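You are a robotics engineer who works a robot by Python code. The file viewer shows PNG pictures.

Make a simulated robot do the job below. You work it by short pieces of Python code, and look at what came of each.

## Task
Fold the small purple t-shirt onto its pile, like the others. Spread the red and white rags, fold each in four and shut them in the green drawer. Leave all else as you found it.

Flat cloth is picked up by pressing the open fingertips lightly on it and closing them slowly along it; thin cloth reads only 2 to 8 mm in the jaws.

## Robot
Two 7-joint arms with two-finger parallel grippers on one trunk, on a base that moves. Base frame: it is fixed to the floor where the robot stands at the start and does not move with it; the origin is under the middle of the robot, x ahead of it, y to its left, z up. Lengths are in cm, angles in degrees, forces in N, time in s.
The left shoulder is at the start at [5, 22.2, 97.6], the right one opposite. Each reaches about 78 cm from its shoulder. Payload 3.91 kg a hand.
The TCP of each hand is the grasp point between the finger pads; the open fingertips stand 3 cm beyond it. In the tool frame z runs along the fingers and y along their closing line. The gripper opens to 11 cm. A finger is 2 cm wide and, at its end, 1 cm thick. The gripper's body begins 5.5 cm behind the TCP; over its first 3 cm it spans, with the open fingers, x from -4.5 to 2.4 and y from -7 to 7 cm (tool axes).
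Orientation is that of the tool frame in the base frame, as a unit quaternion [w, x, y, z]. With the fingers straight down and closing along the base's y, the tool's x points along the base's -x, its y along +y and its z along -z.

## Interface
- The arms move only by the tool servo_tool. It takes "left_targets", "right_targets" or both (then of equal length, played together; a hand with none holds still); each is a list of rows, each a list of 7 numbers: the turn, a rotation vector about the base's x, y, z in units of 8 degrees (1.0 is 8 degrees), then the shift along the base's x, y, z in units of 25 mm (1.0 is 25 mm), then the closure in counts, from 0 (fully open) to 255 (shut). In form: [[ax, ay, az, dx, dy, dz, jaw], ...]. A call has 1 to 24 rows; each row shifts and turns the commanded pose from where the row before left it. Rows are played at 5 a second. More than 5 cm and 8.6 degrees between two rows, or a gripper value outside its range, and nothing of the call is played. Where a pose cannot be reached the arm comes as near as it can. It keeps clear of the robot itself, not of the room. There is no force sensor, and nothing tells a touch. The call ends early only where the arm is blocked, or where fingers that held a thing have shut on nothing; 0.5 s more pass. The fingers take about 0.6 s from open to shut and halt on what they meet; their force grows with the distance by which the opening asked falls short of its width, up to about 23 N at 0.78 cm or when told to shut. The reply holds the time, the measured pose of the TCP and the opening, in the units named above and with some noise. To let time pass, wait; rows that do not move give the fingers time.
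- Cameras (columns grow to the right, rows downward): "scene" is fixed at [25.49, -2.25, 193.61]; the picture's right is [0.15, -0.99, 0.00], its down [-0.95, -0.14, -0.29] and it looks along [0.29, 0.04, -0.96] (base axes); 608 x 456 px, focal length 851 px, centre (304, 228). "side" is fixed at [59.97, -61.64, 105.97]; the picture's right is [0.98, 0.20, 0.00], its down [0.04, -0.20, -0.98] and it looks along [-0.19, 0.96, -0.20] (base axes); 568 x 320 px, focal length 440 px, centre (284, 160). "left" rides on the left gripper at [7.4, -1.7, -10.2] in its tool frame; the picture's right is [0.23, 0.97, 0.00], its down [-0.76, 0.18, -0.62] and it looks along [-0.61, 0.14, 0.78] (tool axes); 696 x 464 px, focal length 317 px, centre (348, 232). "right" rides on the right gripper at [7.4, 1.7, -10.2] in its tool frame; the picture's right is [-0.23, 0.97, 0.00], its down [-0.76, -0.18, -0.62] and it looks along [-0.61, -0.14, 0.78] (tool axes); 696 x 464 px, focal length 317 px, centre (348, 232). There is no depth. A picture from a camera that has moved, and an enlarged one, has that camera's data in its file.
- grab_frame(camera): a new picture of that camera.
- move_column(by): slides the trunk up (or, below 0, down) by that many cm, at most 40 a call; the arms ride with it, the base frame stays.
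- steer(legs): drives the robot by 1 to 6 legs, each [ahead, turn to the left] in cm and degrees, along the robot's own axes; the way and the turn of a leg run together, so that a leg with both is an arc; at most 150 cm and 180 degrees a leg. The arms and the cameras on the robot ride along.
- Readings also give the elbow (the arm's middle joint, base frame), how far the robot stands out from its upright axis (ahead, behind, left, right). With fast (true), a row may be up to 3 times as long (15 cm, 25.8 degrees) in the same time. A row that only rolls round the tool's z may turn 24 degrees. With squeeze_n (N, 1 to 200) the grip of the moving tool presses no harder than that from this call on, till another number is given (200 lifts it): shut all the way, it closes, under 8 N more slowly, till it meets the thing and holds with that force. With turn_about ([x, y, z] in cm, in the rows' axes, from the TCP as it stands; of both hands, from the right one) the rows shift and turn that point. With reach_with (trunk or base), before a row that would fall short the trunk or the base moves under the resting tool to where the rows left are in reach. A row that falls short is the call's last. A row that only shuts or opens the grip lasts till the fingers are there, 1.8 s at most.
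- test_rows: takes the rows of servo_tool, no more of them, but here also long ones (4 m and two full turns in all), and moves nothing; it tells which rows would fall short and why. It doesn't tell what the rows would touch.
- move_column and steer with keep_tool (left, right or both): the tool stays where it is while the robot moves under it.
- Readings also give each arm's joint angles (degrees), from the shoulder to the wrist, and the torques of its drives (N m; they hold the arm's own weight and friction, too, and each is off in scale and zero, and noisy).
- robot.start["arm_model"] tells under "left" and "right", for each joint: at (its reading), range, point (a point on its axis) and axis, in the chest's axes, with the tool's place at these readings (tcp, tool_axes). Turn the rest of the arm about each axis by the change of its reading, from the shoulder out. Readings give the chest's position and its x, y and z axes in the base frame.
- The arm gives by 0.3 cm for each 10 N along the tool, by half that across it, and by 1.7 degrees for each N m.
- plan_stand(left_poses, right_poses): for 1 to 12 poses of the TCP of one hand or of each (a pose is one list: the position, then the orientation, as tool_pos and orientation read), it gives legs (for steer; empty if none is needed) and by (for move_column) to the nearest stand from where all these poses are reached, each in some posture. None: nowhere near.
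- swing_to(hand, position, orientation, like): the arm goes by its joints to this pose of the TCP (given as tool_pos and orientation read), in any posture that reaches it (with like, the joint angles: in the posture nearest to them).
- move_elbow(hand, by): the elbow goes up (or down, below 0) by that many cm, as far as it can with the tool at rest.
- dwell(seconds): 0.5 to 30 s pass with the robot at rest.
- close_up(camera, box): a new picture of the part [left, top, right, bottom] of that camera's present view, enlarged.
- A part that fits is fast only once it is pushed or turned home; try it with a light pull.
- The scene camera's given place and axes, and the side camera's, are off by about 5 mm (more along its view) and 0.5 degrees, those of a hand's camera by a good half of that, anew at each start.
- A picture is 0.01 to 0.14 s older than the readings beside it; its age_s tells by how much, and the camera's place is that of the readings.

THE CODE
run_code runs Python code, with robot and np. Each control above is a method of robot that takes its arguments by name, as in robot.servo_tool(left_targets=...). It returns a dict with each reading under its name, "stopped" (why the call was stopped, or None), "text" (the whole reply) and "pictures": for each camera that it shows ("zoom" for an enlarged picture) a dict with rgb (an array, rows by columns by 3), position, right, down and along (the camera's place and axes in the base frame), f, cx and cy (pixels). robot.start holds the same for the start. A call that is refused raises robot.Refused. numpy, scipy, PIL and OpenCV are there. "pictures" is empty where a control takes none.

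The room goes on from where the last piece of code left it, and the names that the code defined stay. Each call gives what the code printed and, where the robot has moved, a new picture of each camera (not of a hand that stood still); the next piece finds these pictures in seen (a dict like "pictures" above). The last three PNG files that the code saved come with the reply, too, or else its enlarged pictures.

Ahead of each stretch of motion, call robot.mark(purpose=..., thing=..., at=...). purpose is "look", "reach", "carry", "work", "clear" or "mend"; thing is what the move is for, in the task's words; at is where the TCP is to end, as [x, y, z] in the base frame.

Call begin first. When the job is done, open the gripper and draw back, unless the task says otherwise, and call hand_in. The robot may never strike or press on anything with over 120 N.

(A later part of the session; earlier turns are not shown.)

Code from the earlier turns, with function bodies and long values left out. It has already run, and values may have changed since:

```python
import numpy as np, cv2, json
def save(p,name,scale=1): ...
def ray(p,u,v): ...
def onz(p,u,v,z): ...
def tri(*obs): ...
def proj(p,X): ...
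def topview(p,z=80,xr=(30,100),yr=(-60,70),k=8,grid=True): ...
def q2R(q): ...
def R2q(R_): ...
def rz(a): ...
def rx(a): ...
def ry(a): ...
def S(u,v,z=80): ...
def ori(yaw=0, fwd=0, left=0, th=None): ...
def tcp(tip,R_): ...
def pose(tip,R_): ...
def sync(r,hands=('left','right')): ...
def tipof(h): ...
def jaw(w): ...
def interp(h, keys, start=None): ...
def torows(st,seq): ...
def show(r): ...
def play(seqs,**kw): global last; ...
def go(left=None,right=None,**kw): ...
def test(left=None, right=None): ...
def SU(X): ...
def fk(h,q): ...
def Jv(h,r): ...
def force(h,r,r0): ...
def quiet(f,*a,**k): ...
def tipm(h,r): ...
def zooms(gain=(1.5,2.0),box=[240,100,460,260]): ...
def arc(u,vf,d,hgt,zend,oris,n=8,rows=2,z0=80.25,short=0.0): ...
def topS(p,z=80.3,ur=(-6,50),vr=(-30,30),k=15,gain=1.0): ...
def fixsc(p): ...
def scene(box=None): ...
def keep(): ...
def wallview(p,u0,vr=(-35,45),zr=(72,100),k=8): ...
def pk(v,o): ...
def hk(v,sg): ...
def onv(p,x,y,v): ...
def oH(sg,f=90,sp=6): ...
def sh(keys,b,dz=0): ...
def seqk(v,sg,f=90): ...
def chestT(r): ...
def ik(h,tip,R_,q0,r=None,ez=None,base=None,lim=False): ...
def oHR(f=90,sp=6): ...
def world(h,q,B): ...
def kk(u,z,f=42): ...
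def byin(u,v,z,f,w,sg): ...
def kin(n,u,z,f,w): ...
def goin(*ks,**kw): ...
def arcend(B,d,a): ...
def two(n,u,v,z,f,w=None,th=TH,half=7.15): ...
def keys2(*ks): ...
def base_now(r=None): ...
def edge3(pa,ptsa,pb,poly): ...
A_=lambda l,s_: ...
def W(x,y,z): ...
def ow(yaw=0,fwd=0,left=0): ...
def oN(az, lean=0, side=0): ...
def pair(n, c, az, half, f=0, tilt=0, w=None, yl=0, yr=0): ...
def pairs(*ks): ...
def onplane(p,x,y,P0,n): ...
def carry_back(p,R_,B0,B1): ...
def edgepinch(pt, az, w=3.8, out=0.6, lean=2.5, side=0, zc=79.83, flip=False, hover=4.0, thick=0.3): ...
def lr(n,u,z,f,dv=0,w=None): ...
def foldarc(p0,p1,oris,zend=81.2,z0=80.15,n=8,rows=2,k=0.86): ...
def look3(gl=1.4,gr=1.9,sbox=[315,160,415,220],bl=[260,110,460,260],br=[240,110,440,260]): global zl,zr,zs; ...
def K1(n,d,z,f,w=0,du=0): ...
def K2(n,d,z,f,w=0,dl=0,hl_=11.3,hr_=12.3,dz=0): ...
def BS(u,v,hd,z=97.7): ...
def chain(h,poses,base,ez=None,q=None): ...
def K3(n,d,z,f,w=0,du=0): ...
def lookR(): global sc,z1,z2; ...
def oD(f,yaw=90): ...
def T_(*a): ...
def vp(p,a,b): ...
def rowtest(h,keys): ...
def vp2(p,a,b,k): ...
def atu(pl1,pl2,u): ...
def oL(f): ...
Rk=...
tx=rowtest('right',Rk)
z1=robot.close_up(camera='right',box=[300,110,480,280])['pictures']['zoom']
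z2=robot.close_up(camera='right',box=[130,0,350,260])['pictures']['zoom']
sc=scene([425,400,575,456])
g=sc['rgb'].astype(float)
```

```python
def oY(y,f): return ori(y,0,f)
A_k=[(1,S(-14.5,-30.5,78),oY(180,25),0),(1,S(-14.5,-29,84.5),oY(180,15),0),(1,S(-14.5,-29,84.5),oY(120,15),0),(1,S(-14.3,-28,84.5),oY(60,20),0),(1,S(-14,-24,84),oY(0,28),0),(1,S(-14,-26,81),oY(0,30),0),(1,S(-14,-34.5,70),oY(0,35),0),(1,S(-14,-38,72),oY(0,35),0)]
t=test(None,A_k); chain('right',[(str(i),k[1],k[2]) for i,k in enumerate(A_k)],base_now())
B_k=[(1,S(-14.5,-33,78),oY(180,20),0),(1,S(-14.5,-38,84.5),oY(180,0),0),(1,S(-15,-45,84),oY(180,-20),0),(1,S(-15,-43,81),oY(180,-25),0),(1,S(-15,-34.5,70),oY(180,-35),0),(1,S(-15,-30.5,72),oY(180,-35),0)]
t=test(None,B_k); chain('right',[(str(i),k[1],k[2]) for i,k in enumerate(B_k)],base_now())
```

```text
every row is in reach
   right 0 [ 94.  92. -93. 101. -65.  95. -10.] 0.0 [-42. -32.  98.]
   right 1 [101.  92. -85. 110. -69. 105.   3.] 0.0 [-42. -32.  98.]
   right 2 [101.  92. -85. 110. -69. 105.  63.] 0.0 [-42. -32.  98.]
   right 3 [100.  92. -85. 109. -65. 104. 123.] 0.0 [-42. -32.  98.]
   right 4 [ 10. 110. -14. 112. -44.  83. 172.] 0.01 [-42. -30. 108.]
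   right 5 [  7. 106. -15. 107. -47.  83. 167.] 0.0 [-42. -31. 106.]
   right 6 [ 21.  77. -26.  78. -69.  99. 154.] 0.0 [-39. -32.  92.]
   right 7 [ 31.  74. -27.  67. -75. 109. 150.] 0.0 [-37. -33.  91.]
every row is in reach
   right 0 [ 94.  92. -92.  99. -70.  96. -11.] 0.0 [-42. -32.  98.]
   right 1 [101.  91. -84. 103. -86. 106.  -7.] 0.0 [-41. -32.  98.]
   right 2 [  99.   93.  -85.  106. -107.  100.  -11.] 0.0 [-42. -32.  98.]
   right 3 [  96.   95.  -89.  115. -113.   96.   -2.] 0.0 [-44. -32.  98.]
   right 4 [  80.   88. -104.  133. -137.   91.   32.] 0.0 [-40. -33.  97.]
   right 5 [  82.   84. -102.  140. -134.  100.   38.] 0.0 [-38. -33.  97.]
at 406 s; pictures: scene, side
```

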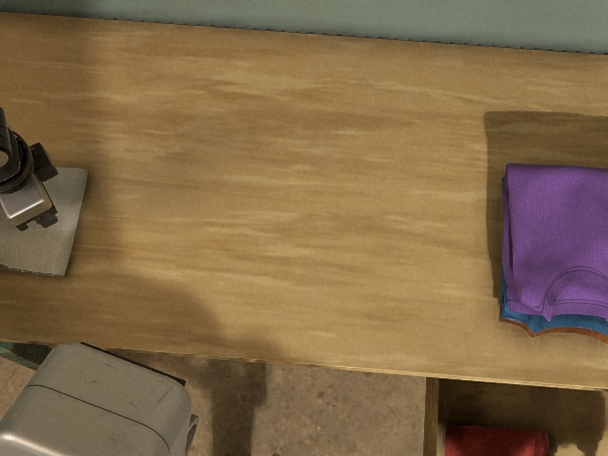

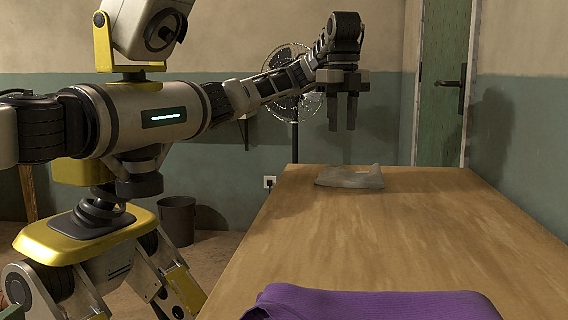

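```python
robot.mark(purpose='mend',thing='red rag',at=tcp(S(-15,-35,70.3),oY(180,-35)).tolist())
Rk=[(4,S(-15,-31.5,77),oY(180,24),0),(4,S(-15,-34,84.5),oY(180,5),0),(5,S(-15,-43,84.5),oY(180,-16),0),(2,S(-15,-44.8,84.0),oY(180,-20),0)]
tx=rowtest('right',Rk); print(tx[:400])
if 'every row' in tx:
    r=go(right=Rk)
    z1=robot.grab_frame(camera='right')['pictures']['right']; g=z1['rgb'].astype(float); save(np.clip(255*(g/150)**0.8,0,255),'a.png',1.6)
    save(topS(z1,67.8,(-28,-2),(-56,-26),28,1.8),'c.png')
```

```text
every row is in reach
t 409.1 stopped None chest z 97.71
  left tip [53.74 35.54 92.97] err [-0.1   0.   -0.03] 0.4 w 3.67 q [120.6, 66.8, -90.9, 113.7, 113.0, -109.5, 15.4] tau [8.11, -3.54, 5.25, -1.5, -0.17, 0.04, -0.12] elb [41.6, 59.6, 104.6]
  right tip [ 30.52 -44.73  83.91] err [-0.36  0.13 -0.09] 0.8 w 0.36 q [93.4, 94.0, -80.1, 107.1, -106.4, 99.2, -10.4] tau [4.2, -0.41, 4.19, -0.72, -0.57, -0.22, 0.03] elb [1.9, -33.8, 98.0]
at 410 s; pictures: scene, right, side, a.png, c.png
```

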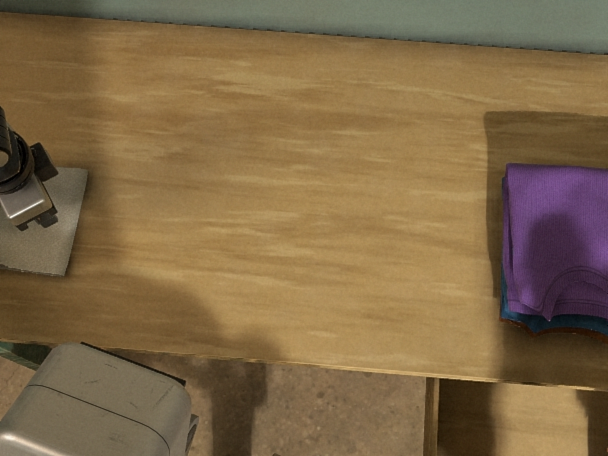

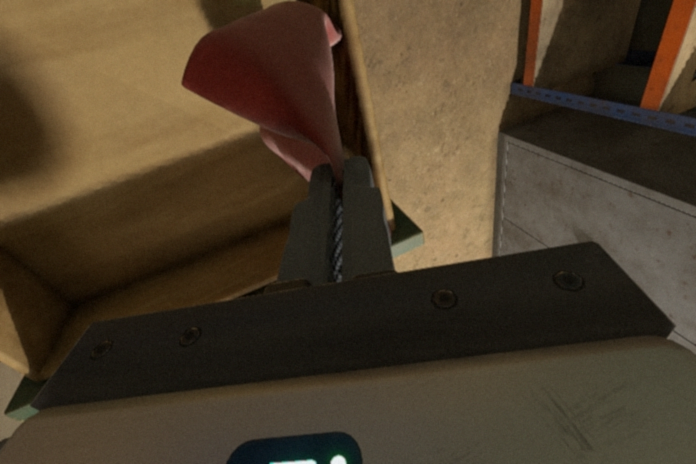

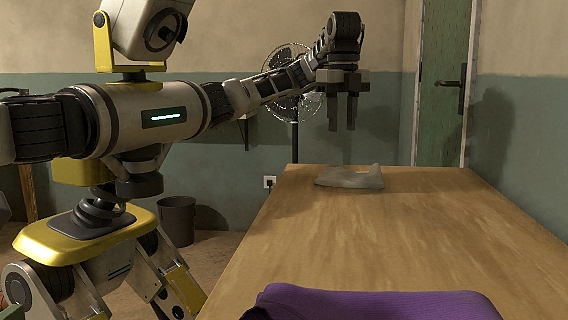

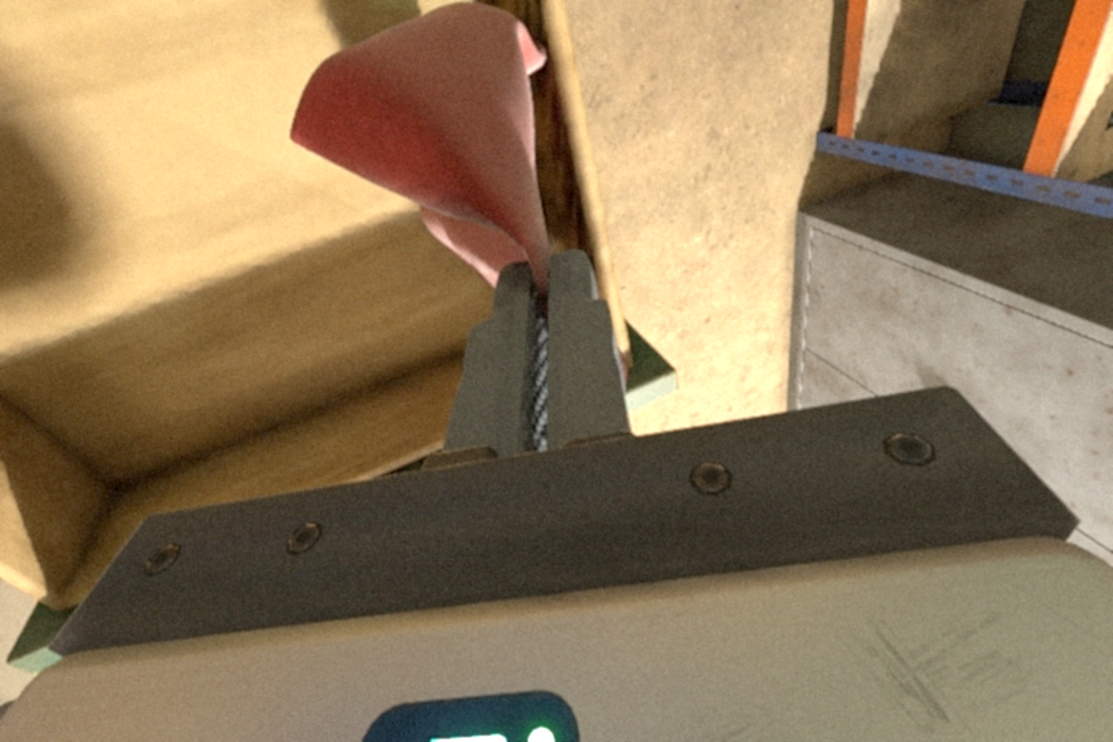

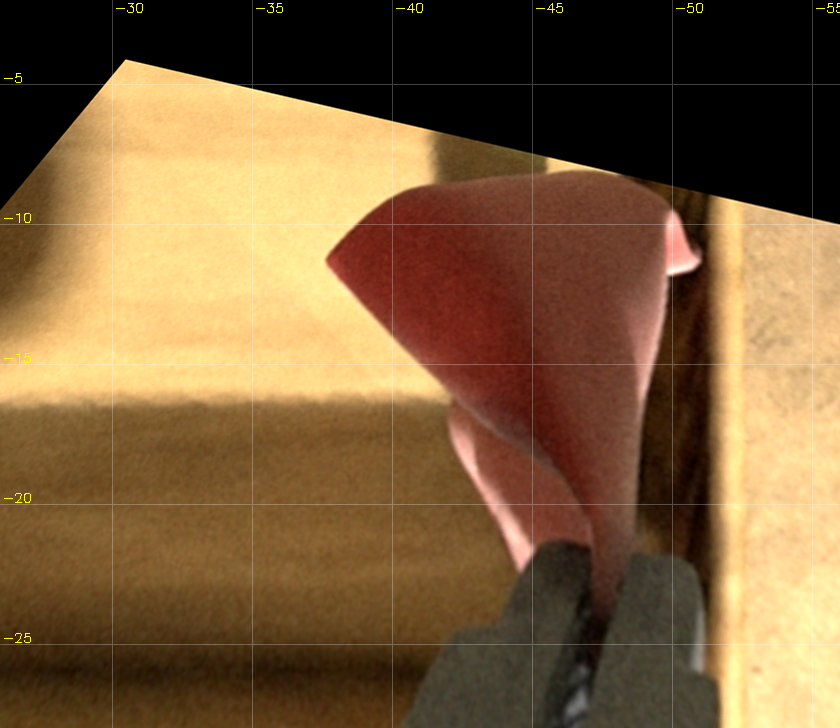

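```python
print('cam',SU(z1['position']))
for nm,(x,y) in dict(a=(421,212),b=(440,240),c=(495,288),topcorner=(292,135),flare=(543,58)).items():
    print(nm,[SU(onz(z1,x/1.6,y/1.6,z)).round(1).tolist() for z in (71,74,78,82,85)])
z2=robot.close_up(camera='right',box=[170,0,400,200])['pictures']['zoom']; g=z2['rgb'].astype(float); save(np.clip(255*(g/150)**0.8,0,255),'a.png',1.6)
z3=robot.grab_frame(camera='left')['pictures']['left']; print(proj(z3,S(-15,-45,75)))
```

```text
cam [ -8.22 -41.73  97.06]
a [[-15.6, -42.0, 71.0], [-14.8, -42.0, 74.0], [-13.6, -41.9, 78.0], [-12.5, -41.9, 82.0], [-11.6, -41.9, 85.0]]
b [[-17.2, -42.4, 71.0], [-16.2, -42.3, 74.0], [-14.8, -42.2, 78.0], [-13.4, -42.1, 82.0], [-12.4, -42.0, 85.0]]
c [[-20.9, -44.2, 71.0], [-19.4, -44.0, 74.0], [-17.5, -43.6, 78.0], [-15.5, -43.2, 82.0], [-14.1, -42.9, 85.0]]
topcorner [[-10.8, -38.2, 71.0], [-10.5, -38.6, 74.0], [-10.1, -39.1, 78.0], [-9.7, -39.7, 82.0], [-9.4, -40.1, 85.0]]
flare [[-11.0, -49.8, 71.0], [-10.6, -48.9, 74.0], [-10.2, -47.6, 78.0], [-9.8, -46.4, 82.0], [-9.5, -45.5, 85.0]]
[-146.65717274  307.09515149]
at 411 s; pictures: a.png
```

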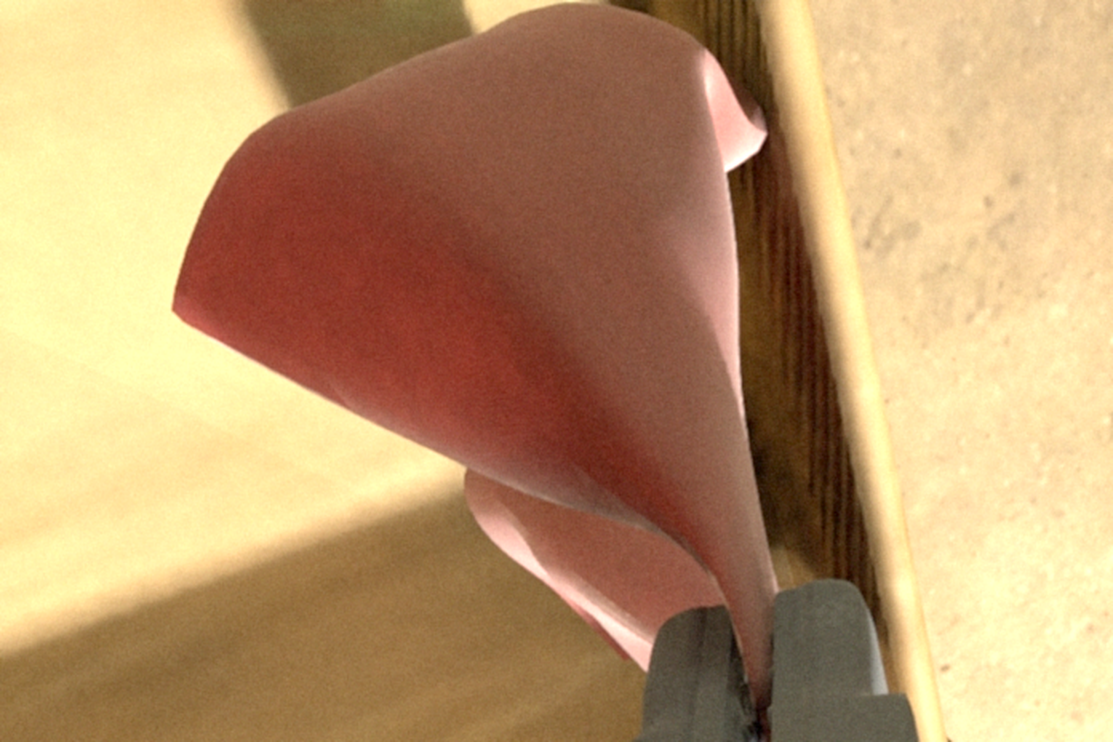

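```python
K_a=[(3,S(-15,-46,89.6),oY(180,-18),0),(4,S(-15,-58.5,89.6),oY(180,-18),0),(3,S(-15,-58,84.0),oY(180,-22),0),(4,S(-15,-51,81.2),oY(180,-30),0),(4,S(-15,-43.5,78),oY(180,-35),0)]
K_b=[(4,S(-15,-37.2,73.5),oY(180,-36),0),(3,S(-15,-35.3,70.4),oY(180,-36),0)]
robot.mark(purpose='mend',thing='red rag',at=tcp(*K_b[-1][1:3]).tolist())
t=quiet(test,None,K_a+K_b+[(1,S(-15,-31.5,71.5),oY(180,-35),0)]); print(t['text'][:300]); tx=rowtest('right',K_a); print(tx[:400])
if 'every row' in tx and 'every row' in t['text']:
    r=go(right=K_a)
    z1=robot.grab_frame(camera='right')['pictures']['right']; g=z1['rgb'].astype(float); save(np.clip(255*(g/170)**0.8,0,255),'a.png',1.6)
```

```text
every row is in reach
every row is in reach
t 415.1 stopped None chest z 97.64
  left tip [53.74 35.52 92.97] err [-0.1  -0.02 -0.03] 0.4 w 3.67 q [120.7, 66.7, -90.9, 113.6, 113.0, -109.6, 15.4] tau [7.83, -2.86, 5.22, -1.54, -0.12, 0.1, -0.14] elb [41.6, 59.6, 104.5]
  right tip [ 30.46 -43.44  77.94] err [-0.33  0.11 -0.06] 0.5 w 0.36 q [85.5, 96.4, -89.3, 121.8, -126.4, 89.8, 6.5] tau [3.78, 0.77, 4.17, -0.32, -0.58, -0.09, -0.02] elb [0.8, -33.4, 97.8]
at 416 s; pictures: scene, right, side, a.png
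```

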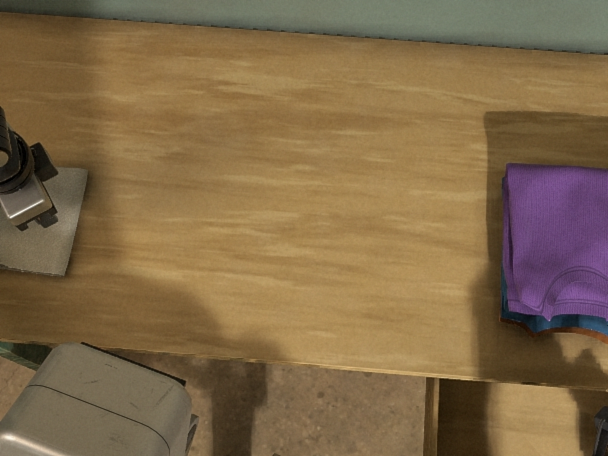

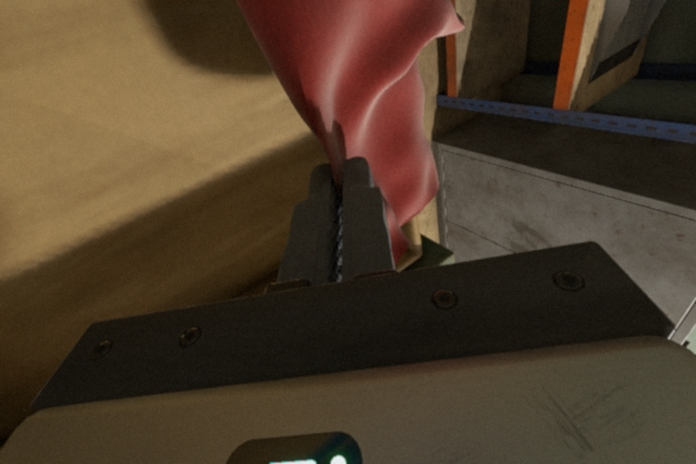

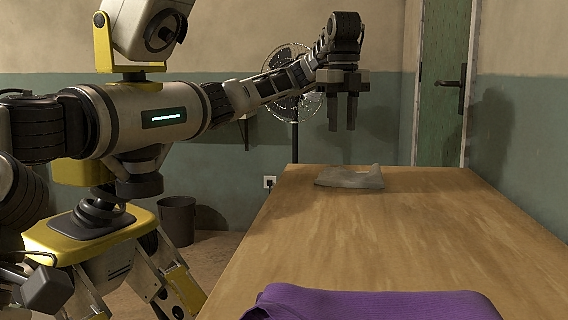

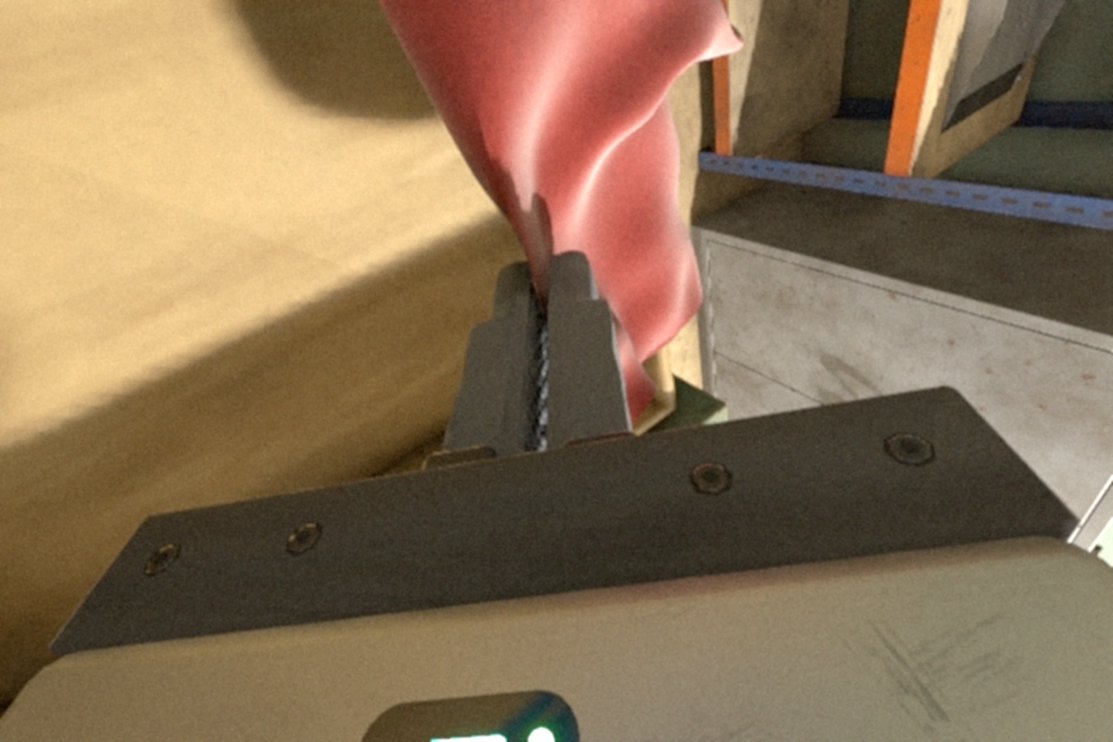

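```python
print(K_b)
for c in ('scene','side','right'):
    p=robot.grab_frame(camera=c)['pictures'][c]
    from PIL import Image
    Image.fromarray(p['rgb']).save(f'/tmp/{c}.png')
```

```text
[(4, array([ 30.3654064 , -37.26845209,  73.5       ]), Rotation.from_matrix(array([[ 9.98026728e-01,  5.07985974e-02,  3.69073414e-02],
                            [ 6.27905195e-02, -8.07420584e-01, -5.86625392e-01],
                            [ 7.28583860e-17,  5.87785252e-01, -8.09016994e-01]])), 0), (3, array([ 30.24610441, -35.37220131,  70.4       ]), Rotation.from_matrix(array([[ 9.98026728e-01,  5.07985974e-02,  3.69073414e-02],
                            [ 6.27905195e-02, -8.07420584e-01, -5.86625392e-01],
                            [ 7.28583860e-17,  5.87785252e-01, -8.09016994e-01]])), 0)]
at 417 s; pictures: scene.png, side.png, right.png
```

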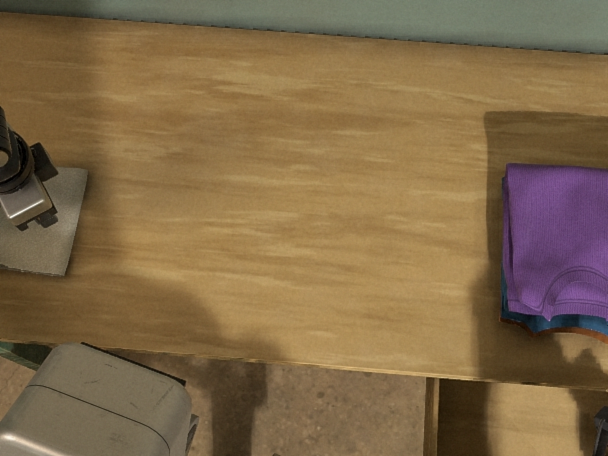

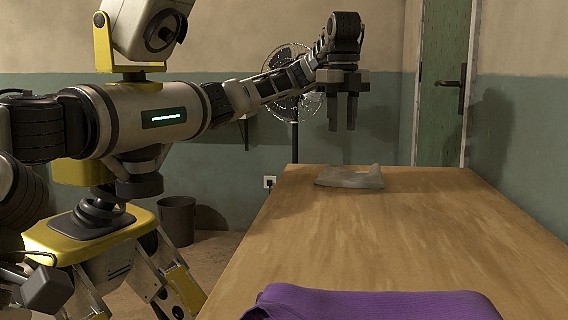

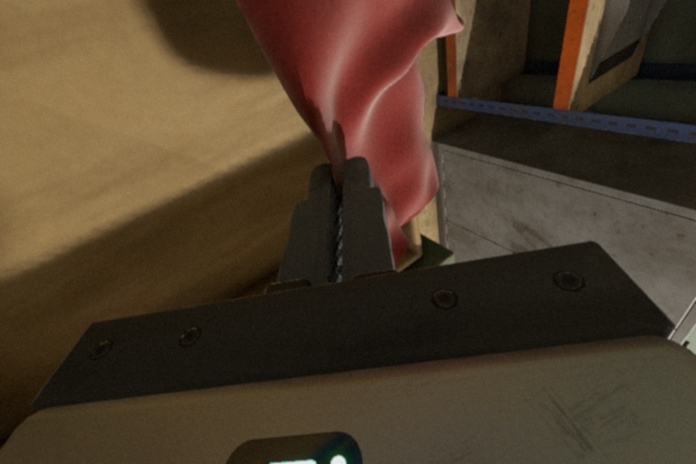

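```python
robot.mark(purpose="carry",thing="red rag",at=[float(x) for x in tcp(K_b[-1][1],K_b[-1][2])])
r=go(right=K_b); show(r)
p=robot.grab_frame(camera='right')['pictures']['right']
save(np.clip(p['rgb']*1.8,0,255),'a.png',1.5)
```

```text
t 418.5 stopped None chest z 97.64
  left tip [53.73 35.53 92.97] err [-0.11 -0.01 -0.03] 0.4 w 3.67 q [120.7, 66.7, -90.9, 113.6, 113.0, -109.6, 15.4] tau [8.11, -3.32, 5.06, -1.21, -0.15, 0.11, -0.11] elb [41.6, 59.6, 104.5]
  right tip [ 29.95 -35.34  70.36] err [-0.33  0.03 -0.04] 0.6 w 0.36 q [74.6, 89.5, -97.4, 133.1, -138.3, 90.6, 30.5] tau [4.14, 2.03, 3.48, 0.44, -0.58, 0.1, -0.04] elb [4.1, -34.4, 96.8]
t 418.5 stopped None chest z 97.64
  left tip [53.73 35.53 92.97] err [-0.11 -0.01 -0.03] 0.4 w 3.67 q [120.7, 66.7, -90.9, 113.6, 113.0, -109.6, 15.4] tau [8.11, -3.32, 5.06, -1.21, -0.15, 0.11, -0.11] elb [41.6, 59.6, 104.5]
  right tip [ 29.95 -35.34  70.36] err [-0.33  0.03 -0.04] 0.6 w 0.36 q [74.6, 89.5, -97.4, 133.1, -138.3, 90.6, 30.5] tau [4.14, 2.03, 3.48, 0.44, -0.58, 0.1, -0.04] elb [4.1, -34.4, 96.8]
at 419 s; pictures: scene, right, side, a.png
```

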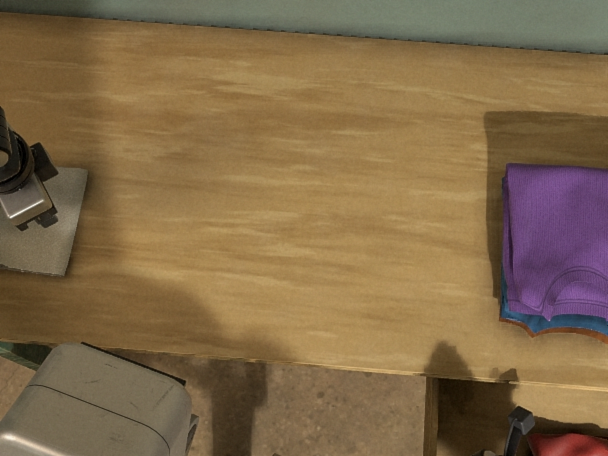

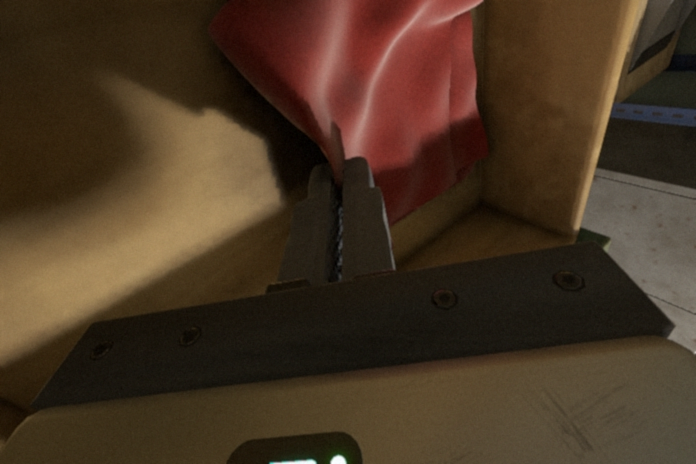

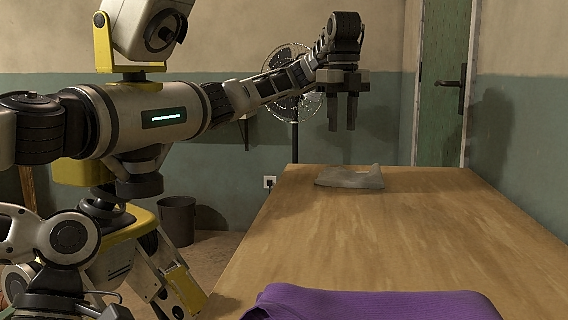

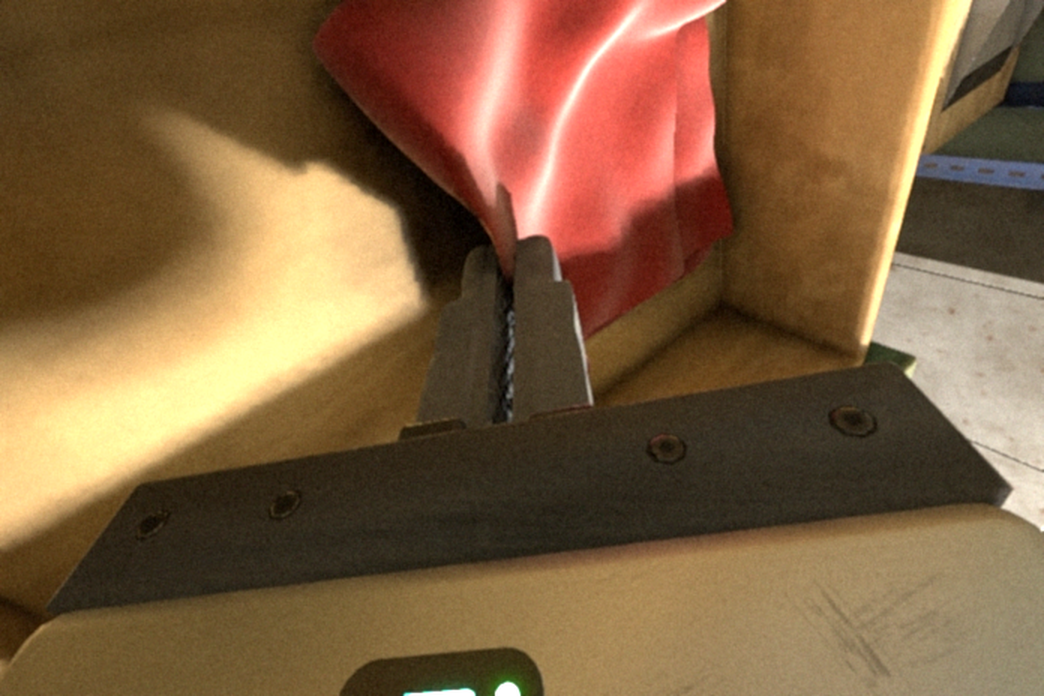

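```python
z=robot.close_up(camera='scene',box=[488,376,608,456])['pictures']['zoom']; save(np.clip(z['rgb']*1.5,0,255),'b.png',1.4)
save(topS(p,68.3,(-30,0),(-55,-25),28,2.0),'a.png')
z=robot.close_up(camera='right',box=[300,0,560,170])['pictures']['zoom']; save(np.clip(z['rgb']*1.8,0,255),'c.png',1.4)
```

```text
at 419 s; pictures: b.png, a.png, c.png
```

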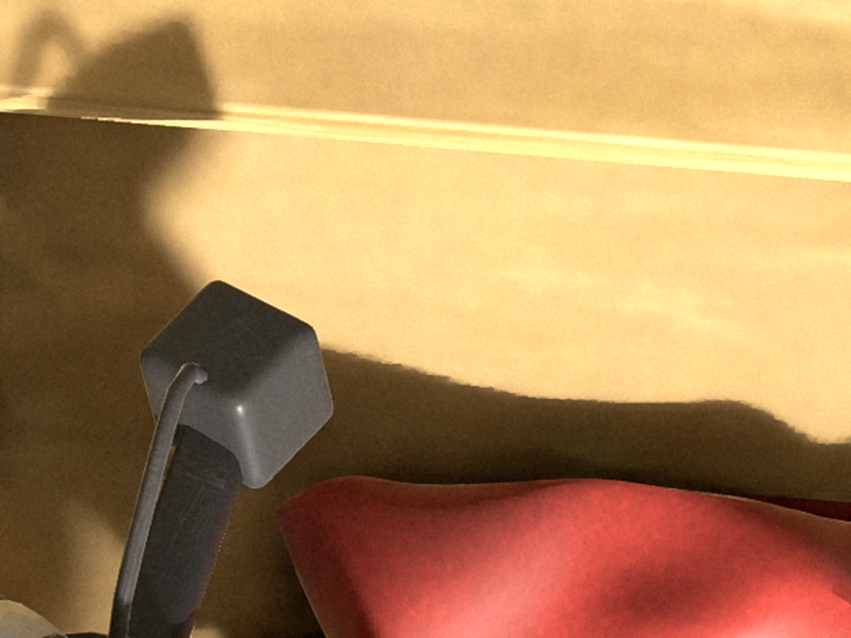

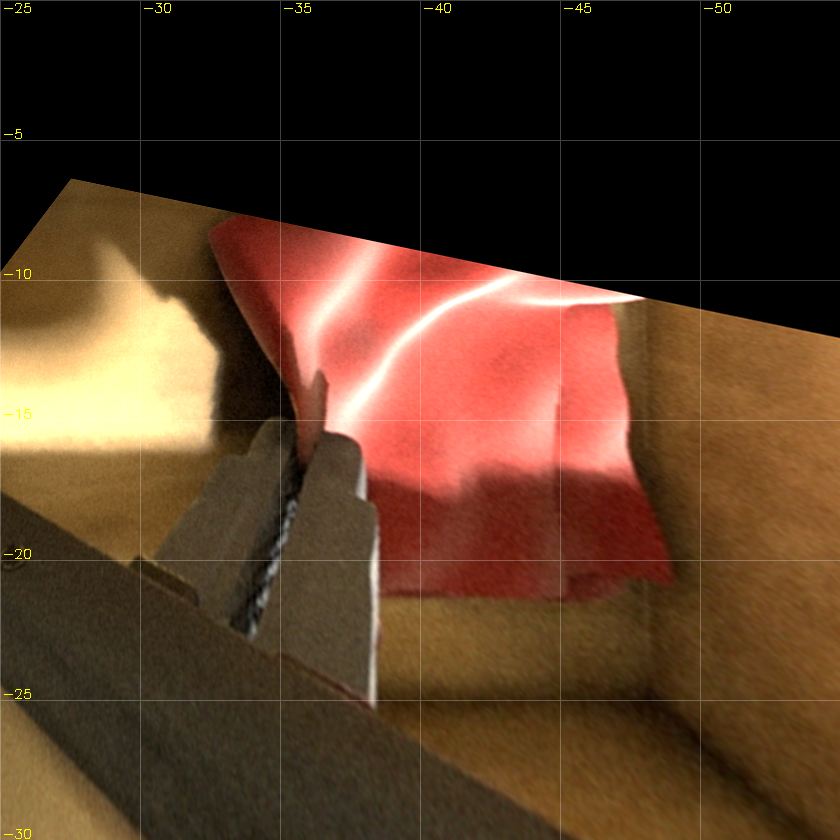

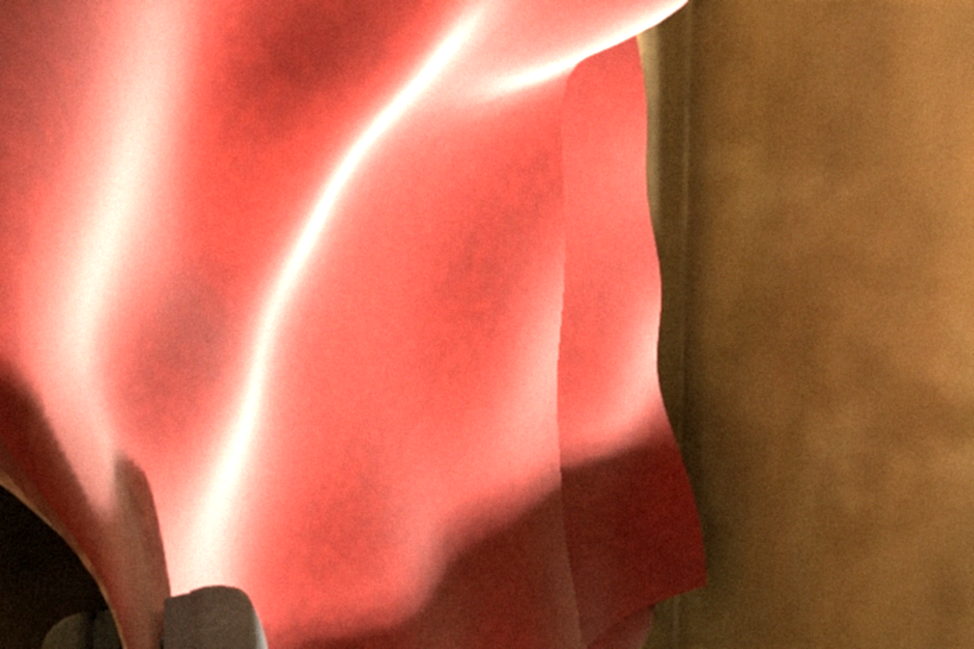

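```python
K=[(3,S(-15,-33.8,70.0),oY(180,-36),0)]
robot.mark(purpose="carry",thing="red rag",at=[float(x) for x in tcp(K[-1][1],K[-1][2])])
r=go(right=K)
p=robot.grab_frame(camera='right')['pictures']['right']
save(np.clip(p['rgb']*1.8,0,255),'a.png',1.5)
z=robot.close_up(camera='scene',box=[488,376,608,456])['pictures']['zoom']; save(np.clip(z['rgb']*1.5,0,255),'b.png',1.4)
```

```text
t 419.4 stopped None chest z 97.64
  left tip [53.74 35.54 92.97] err [-0.1   0.   -0.03] 0.4 w 3.67 q [120.7, 66.7, -90.9, 113.6, 113.0, -109.6, 15.4] tau [8.47, -3.03, 4.74, -1.47, -0.15, 0.04, -0.22] elb [41.6, 59.6, 104.5]
  right tip [ 29.85 -33.84  70.01] err [-0.33  0.04  0.01] 0.6 w 0.36 q [73.7, 87.8, -97.8, 135.0, -138.9, 92.6, 33.6] tau [3.9, 1.58, 3.38, 0.77, -0.68, 0.26, 0.02] elb [4.8, -34.5, 96.5]
at 420 s; pictures: scene, right, side, a.png, b.png
```

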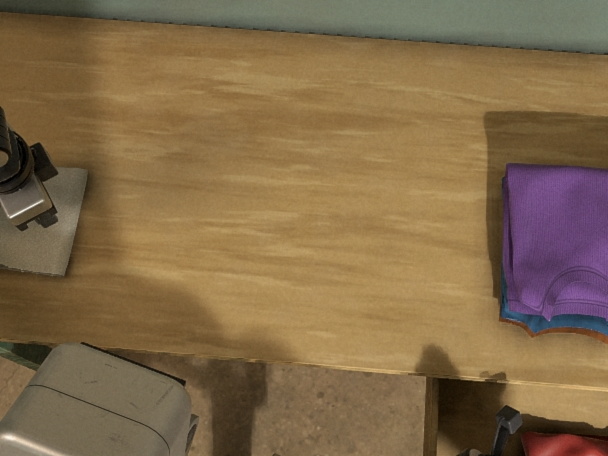

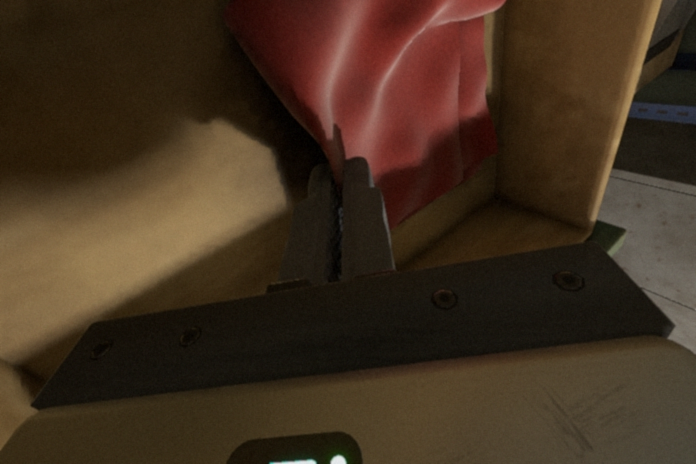

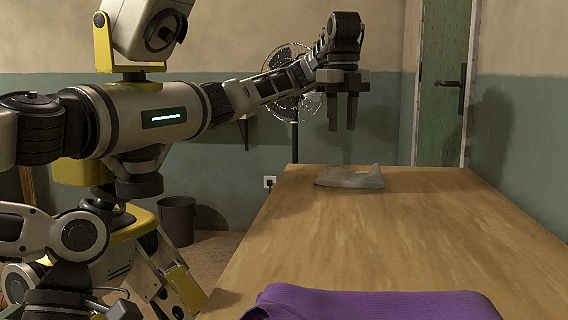

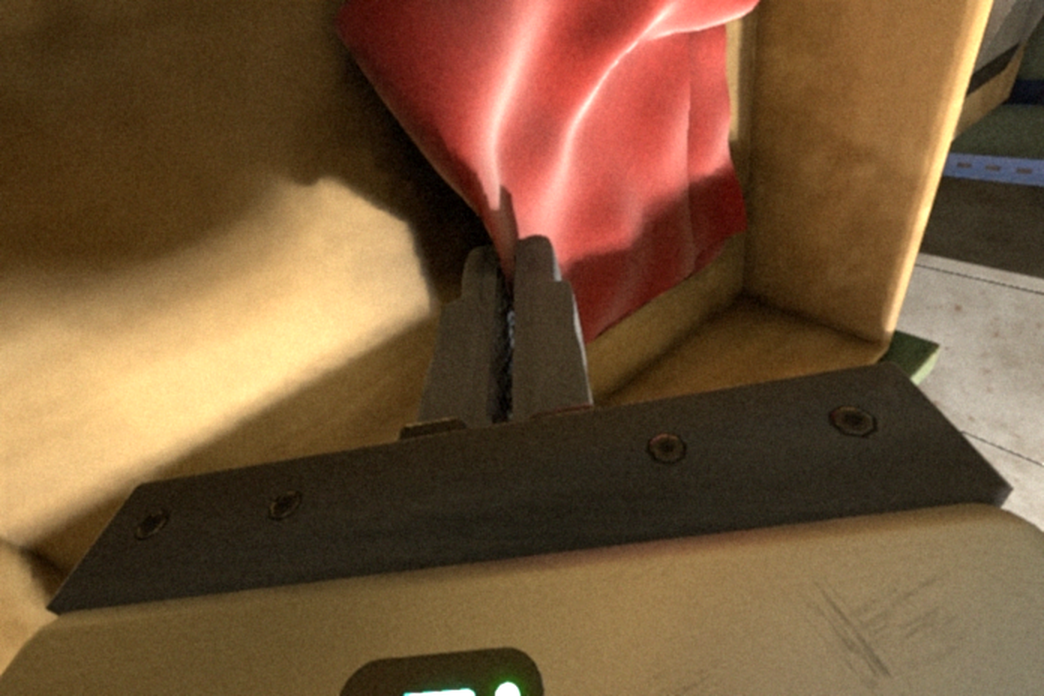

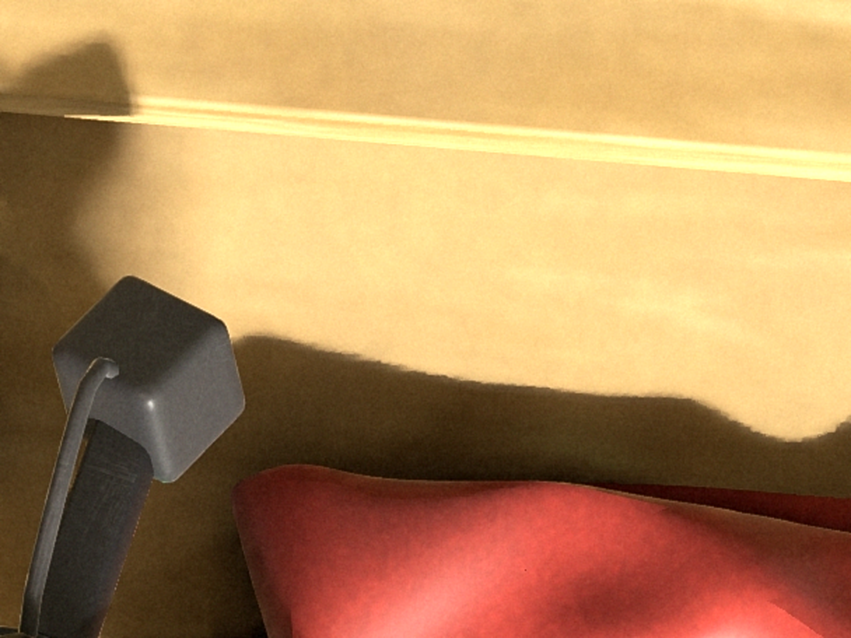

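```python
K=[(4,S(-15,-33.7,70.0),oY(180,-36),2.6),(1,None,None,None),(4,S(-15,-30.3,71.0),oY(180,-36),2.6),(5,S(-14.5,-31,80),ori(180,8,-28),2.6)]
print(rowtest('right',K))
B=base_now(); print(B)
chain('right',[('a',K[2][1],K[2][2]),('b',K[3][1],K[3][2])],B)
```

```text
every row is in reach
(11.87, 17.51, -16.33812847888162, 97.64)
   right a [  74.   83.  -97.  139. -137.  100.   39.] 0.0 [-38. -33.  96.]
   right b [  88.   96.  -83.  142. -115.   97.   22.] 0.0 [-44. -31.  98.]
at 420 s; pictures: scene, side
```

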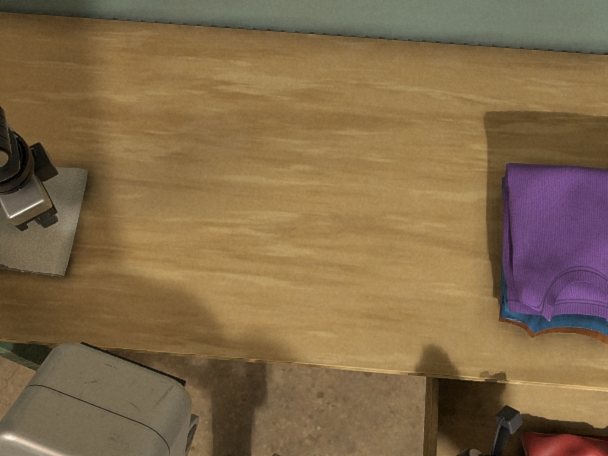

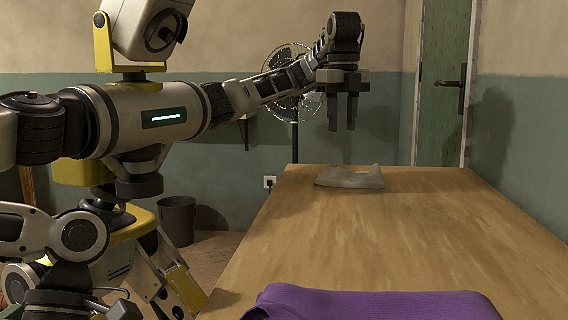

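```python
K=[(4,S(-15,-33.7,70.0),oY(180,-36),2.6),(1,None,None,None),(4,S(-15,-31.0,71.8),oY(180,-34),2.6),(5,S(-14.5,-32,80),ori(180,8,-26),2.6)]
robot.mark(purpose="clear",thing="red rag",at=[float(x) for x in tcp(K[-1][1],K[-1][2])])
r=go(right=K)
p=robot.grab_frame(camera='right')['pictures']['right']
save(np.clip(p['rgb']*1.8,0,255),'a.png',1.5)
save(topS(p,68.3,(-30,0),(-55,-25),28,2.0),'c.png')
z=robot.close_up(camera='scene',box=[488,376,608,456])['pictures']['zoom']; save(np.clip(z['rgb']*1.5,0,255),'b.png',1.4)
```

```text
t 423.4 stopped None chest z 97.73
  left tip [53.74 35.53 92.96] err [-0.1  -0.01 -0.04] 0.4 w 3.67 q [120.7, 66.8, -91.1, 113.7, 113.0, -109.4, 15.4] tau [8.1, -2.75, 5.28, -1.72, -0.07, 0.05, -0.19] elb [41.6, 59.6, 104.6]
  right tip [ 30.26 -31.98  80.05] err [-0.32  0.06  0.05] 0.9 w 2.59 q [93.8, 99.1, -88.6, 140.2, -113.8, 94.2, 17.7] tau [2.78, -1.1, 3.47, -1.02, -0.69, 0.0, 0.05] elb [-0.6, -33.0, 97.6]
at 423 s; pictures: scene, right, side, a.png, c.png, b.png
```

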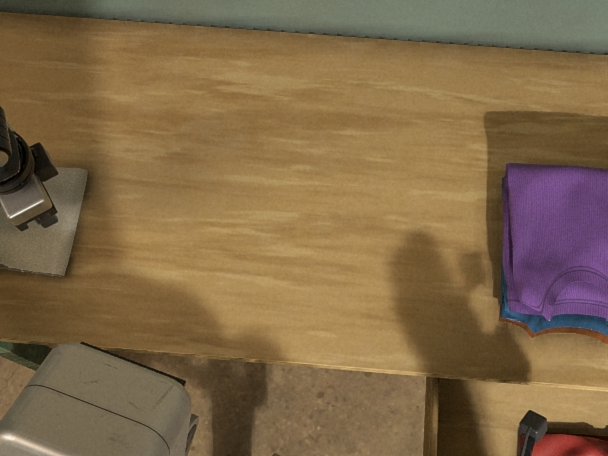

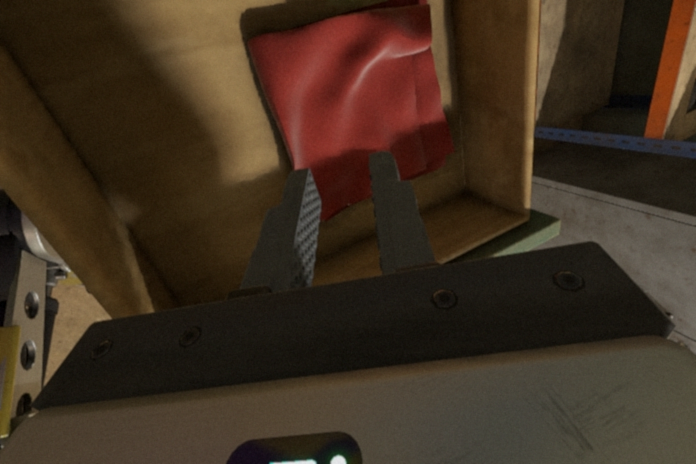

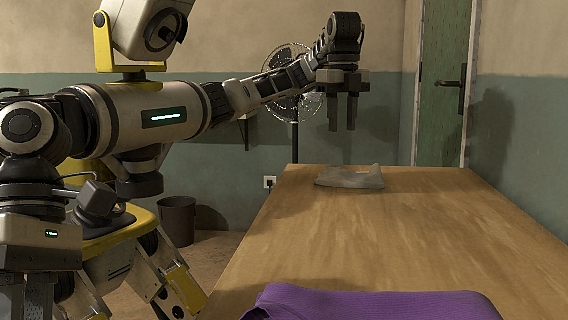

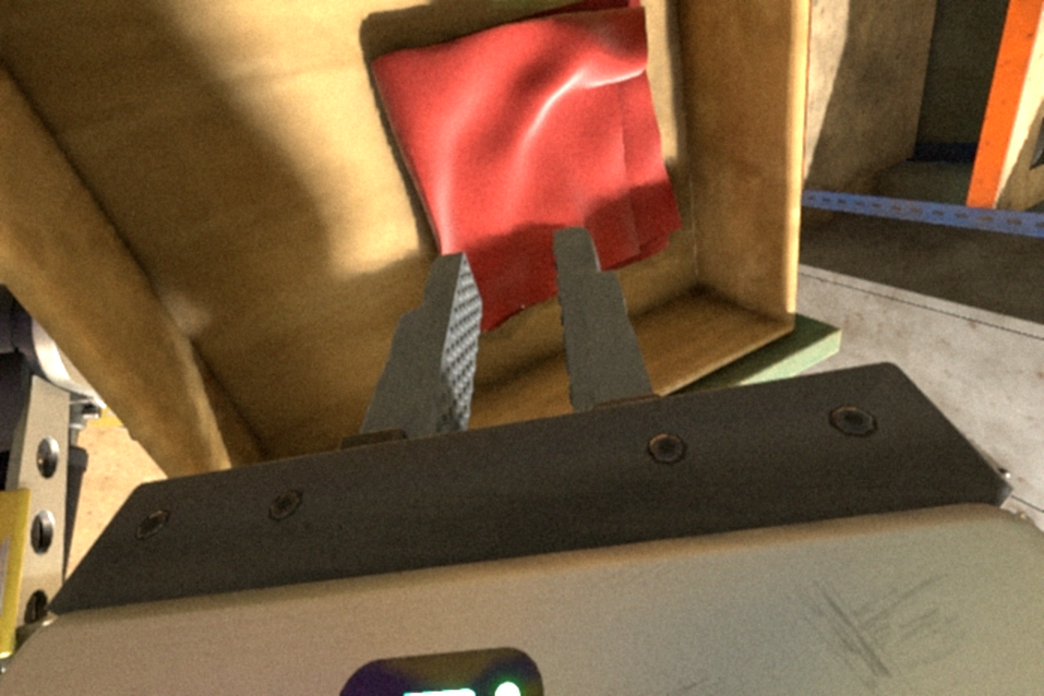

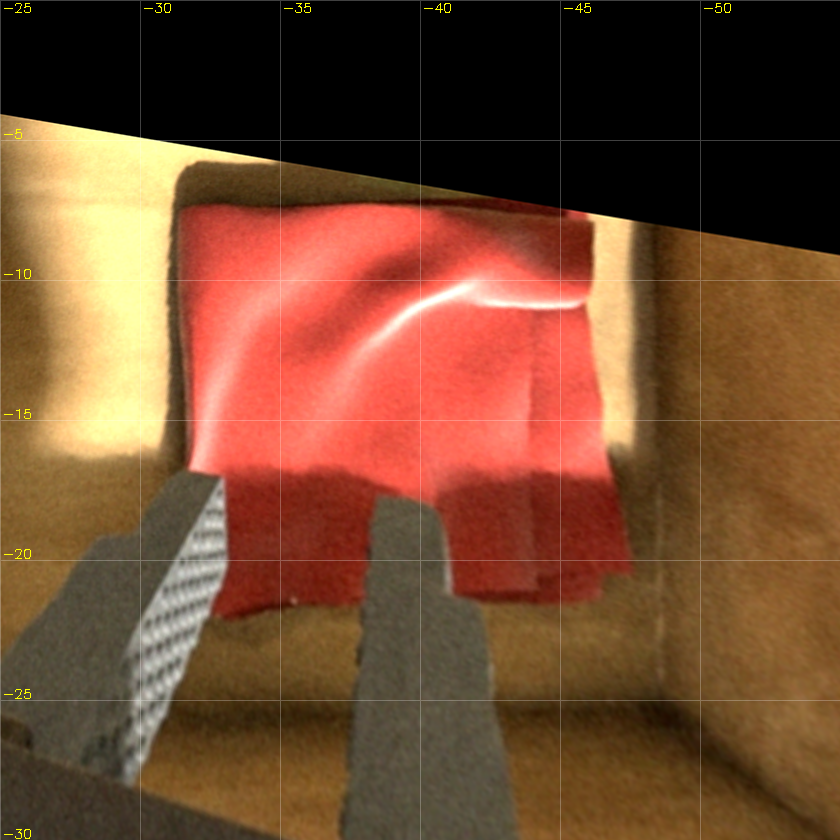

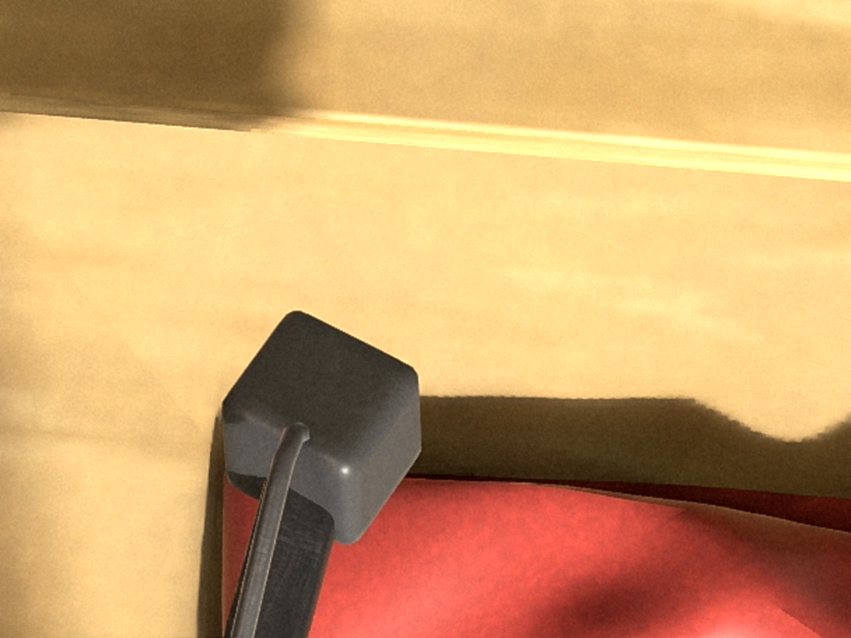

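```python
z=robot.close_up(camera='right',box=[230,0,490,230])['pictures']['zoom']; save(np.clip(z['rgb']*2.0,0,255),'a.png',1.6)
z2=robot.close_up(camera='side',box=[295,145,405,205])['pictures']['zoom']; save(np.clip(z2['rgb']*1.8,0,255),'b.png',1.6)
pl=robot.grab_frame(camera='left')['pictures']['left']
save(topS(pl,80.6,(2,30),(26,54),28,1.6),'c.png')
```

```text
at 423 s; pictures: a.png, b.png, c.png
```

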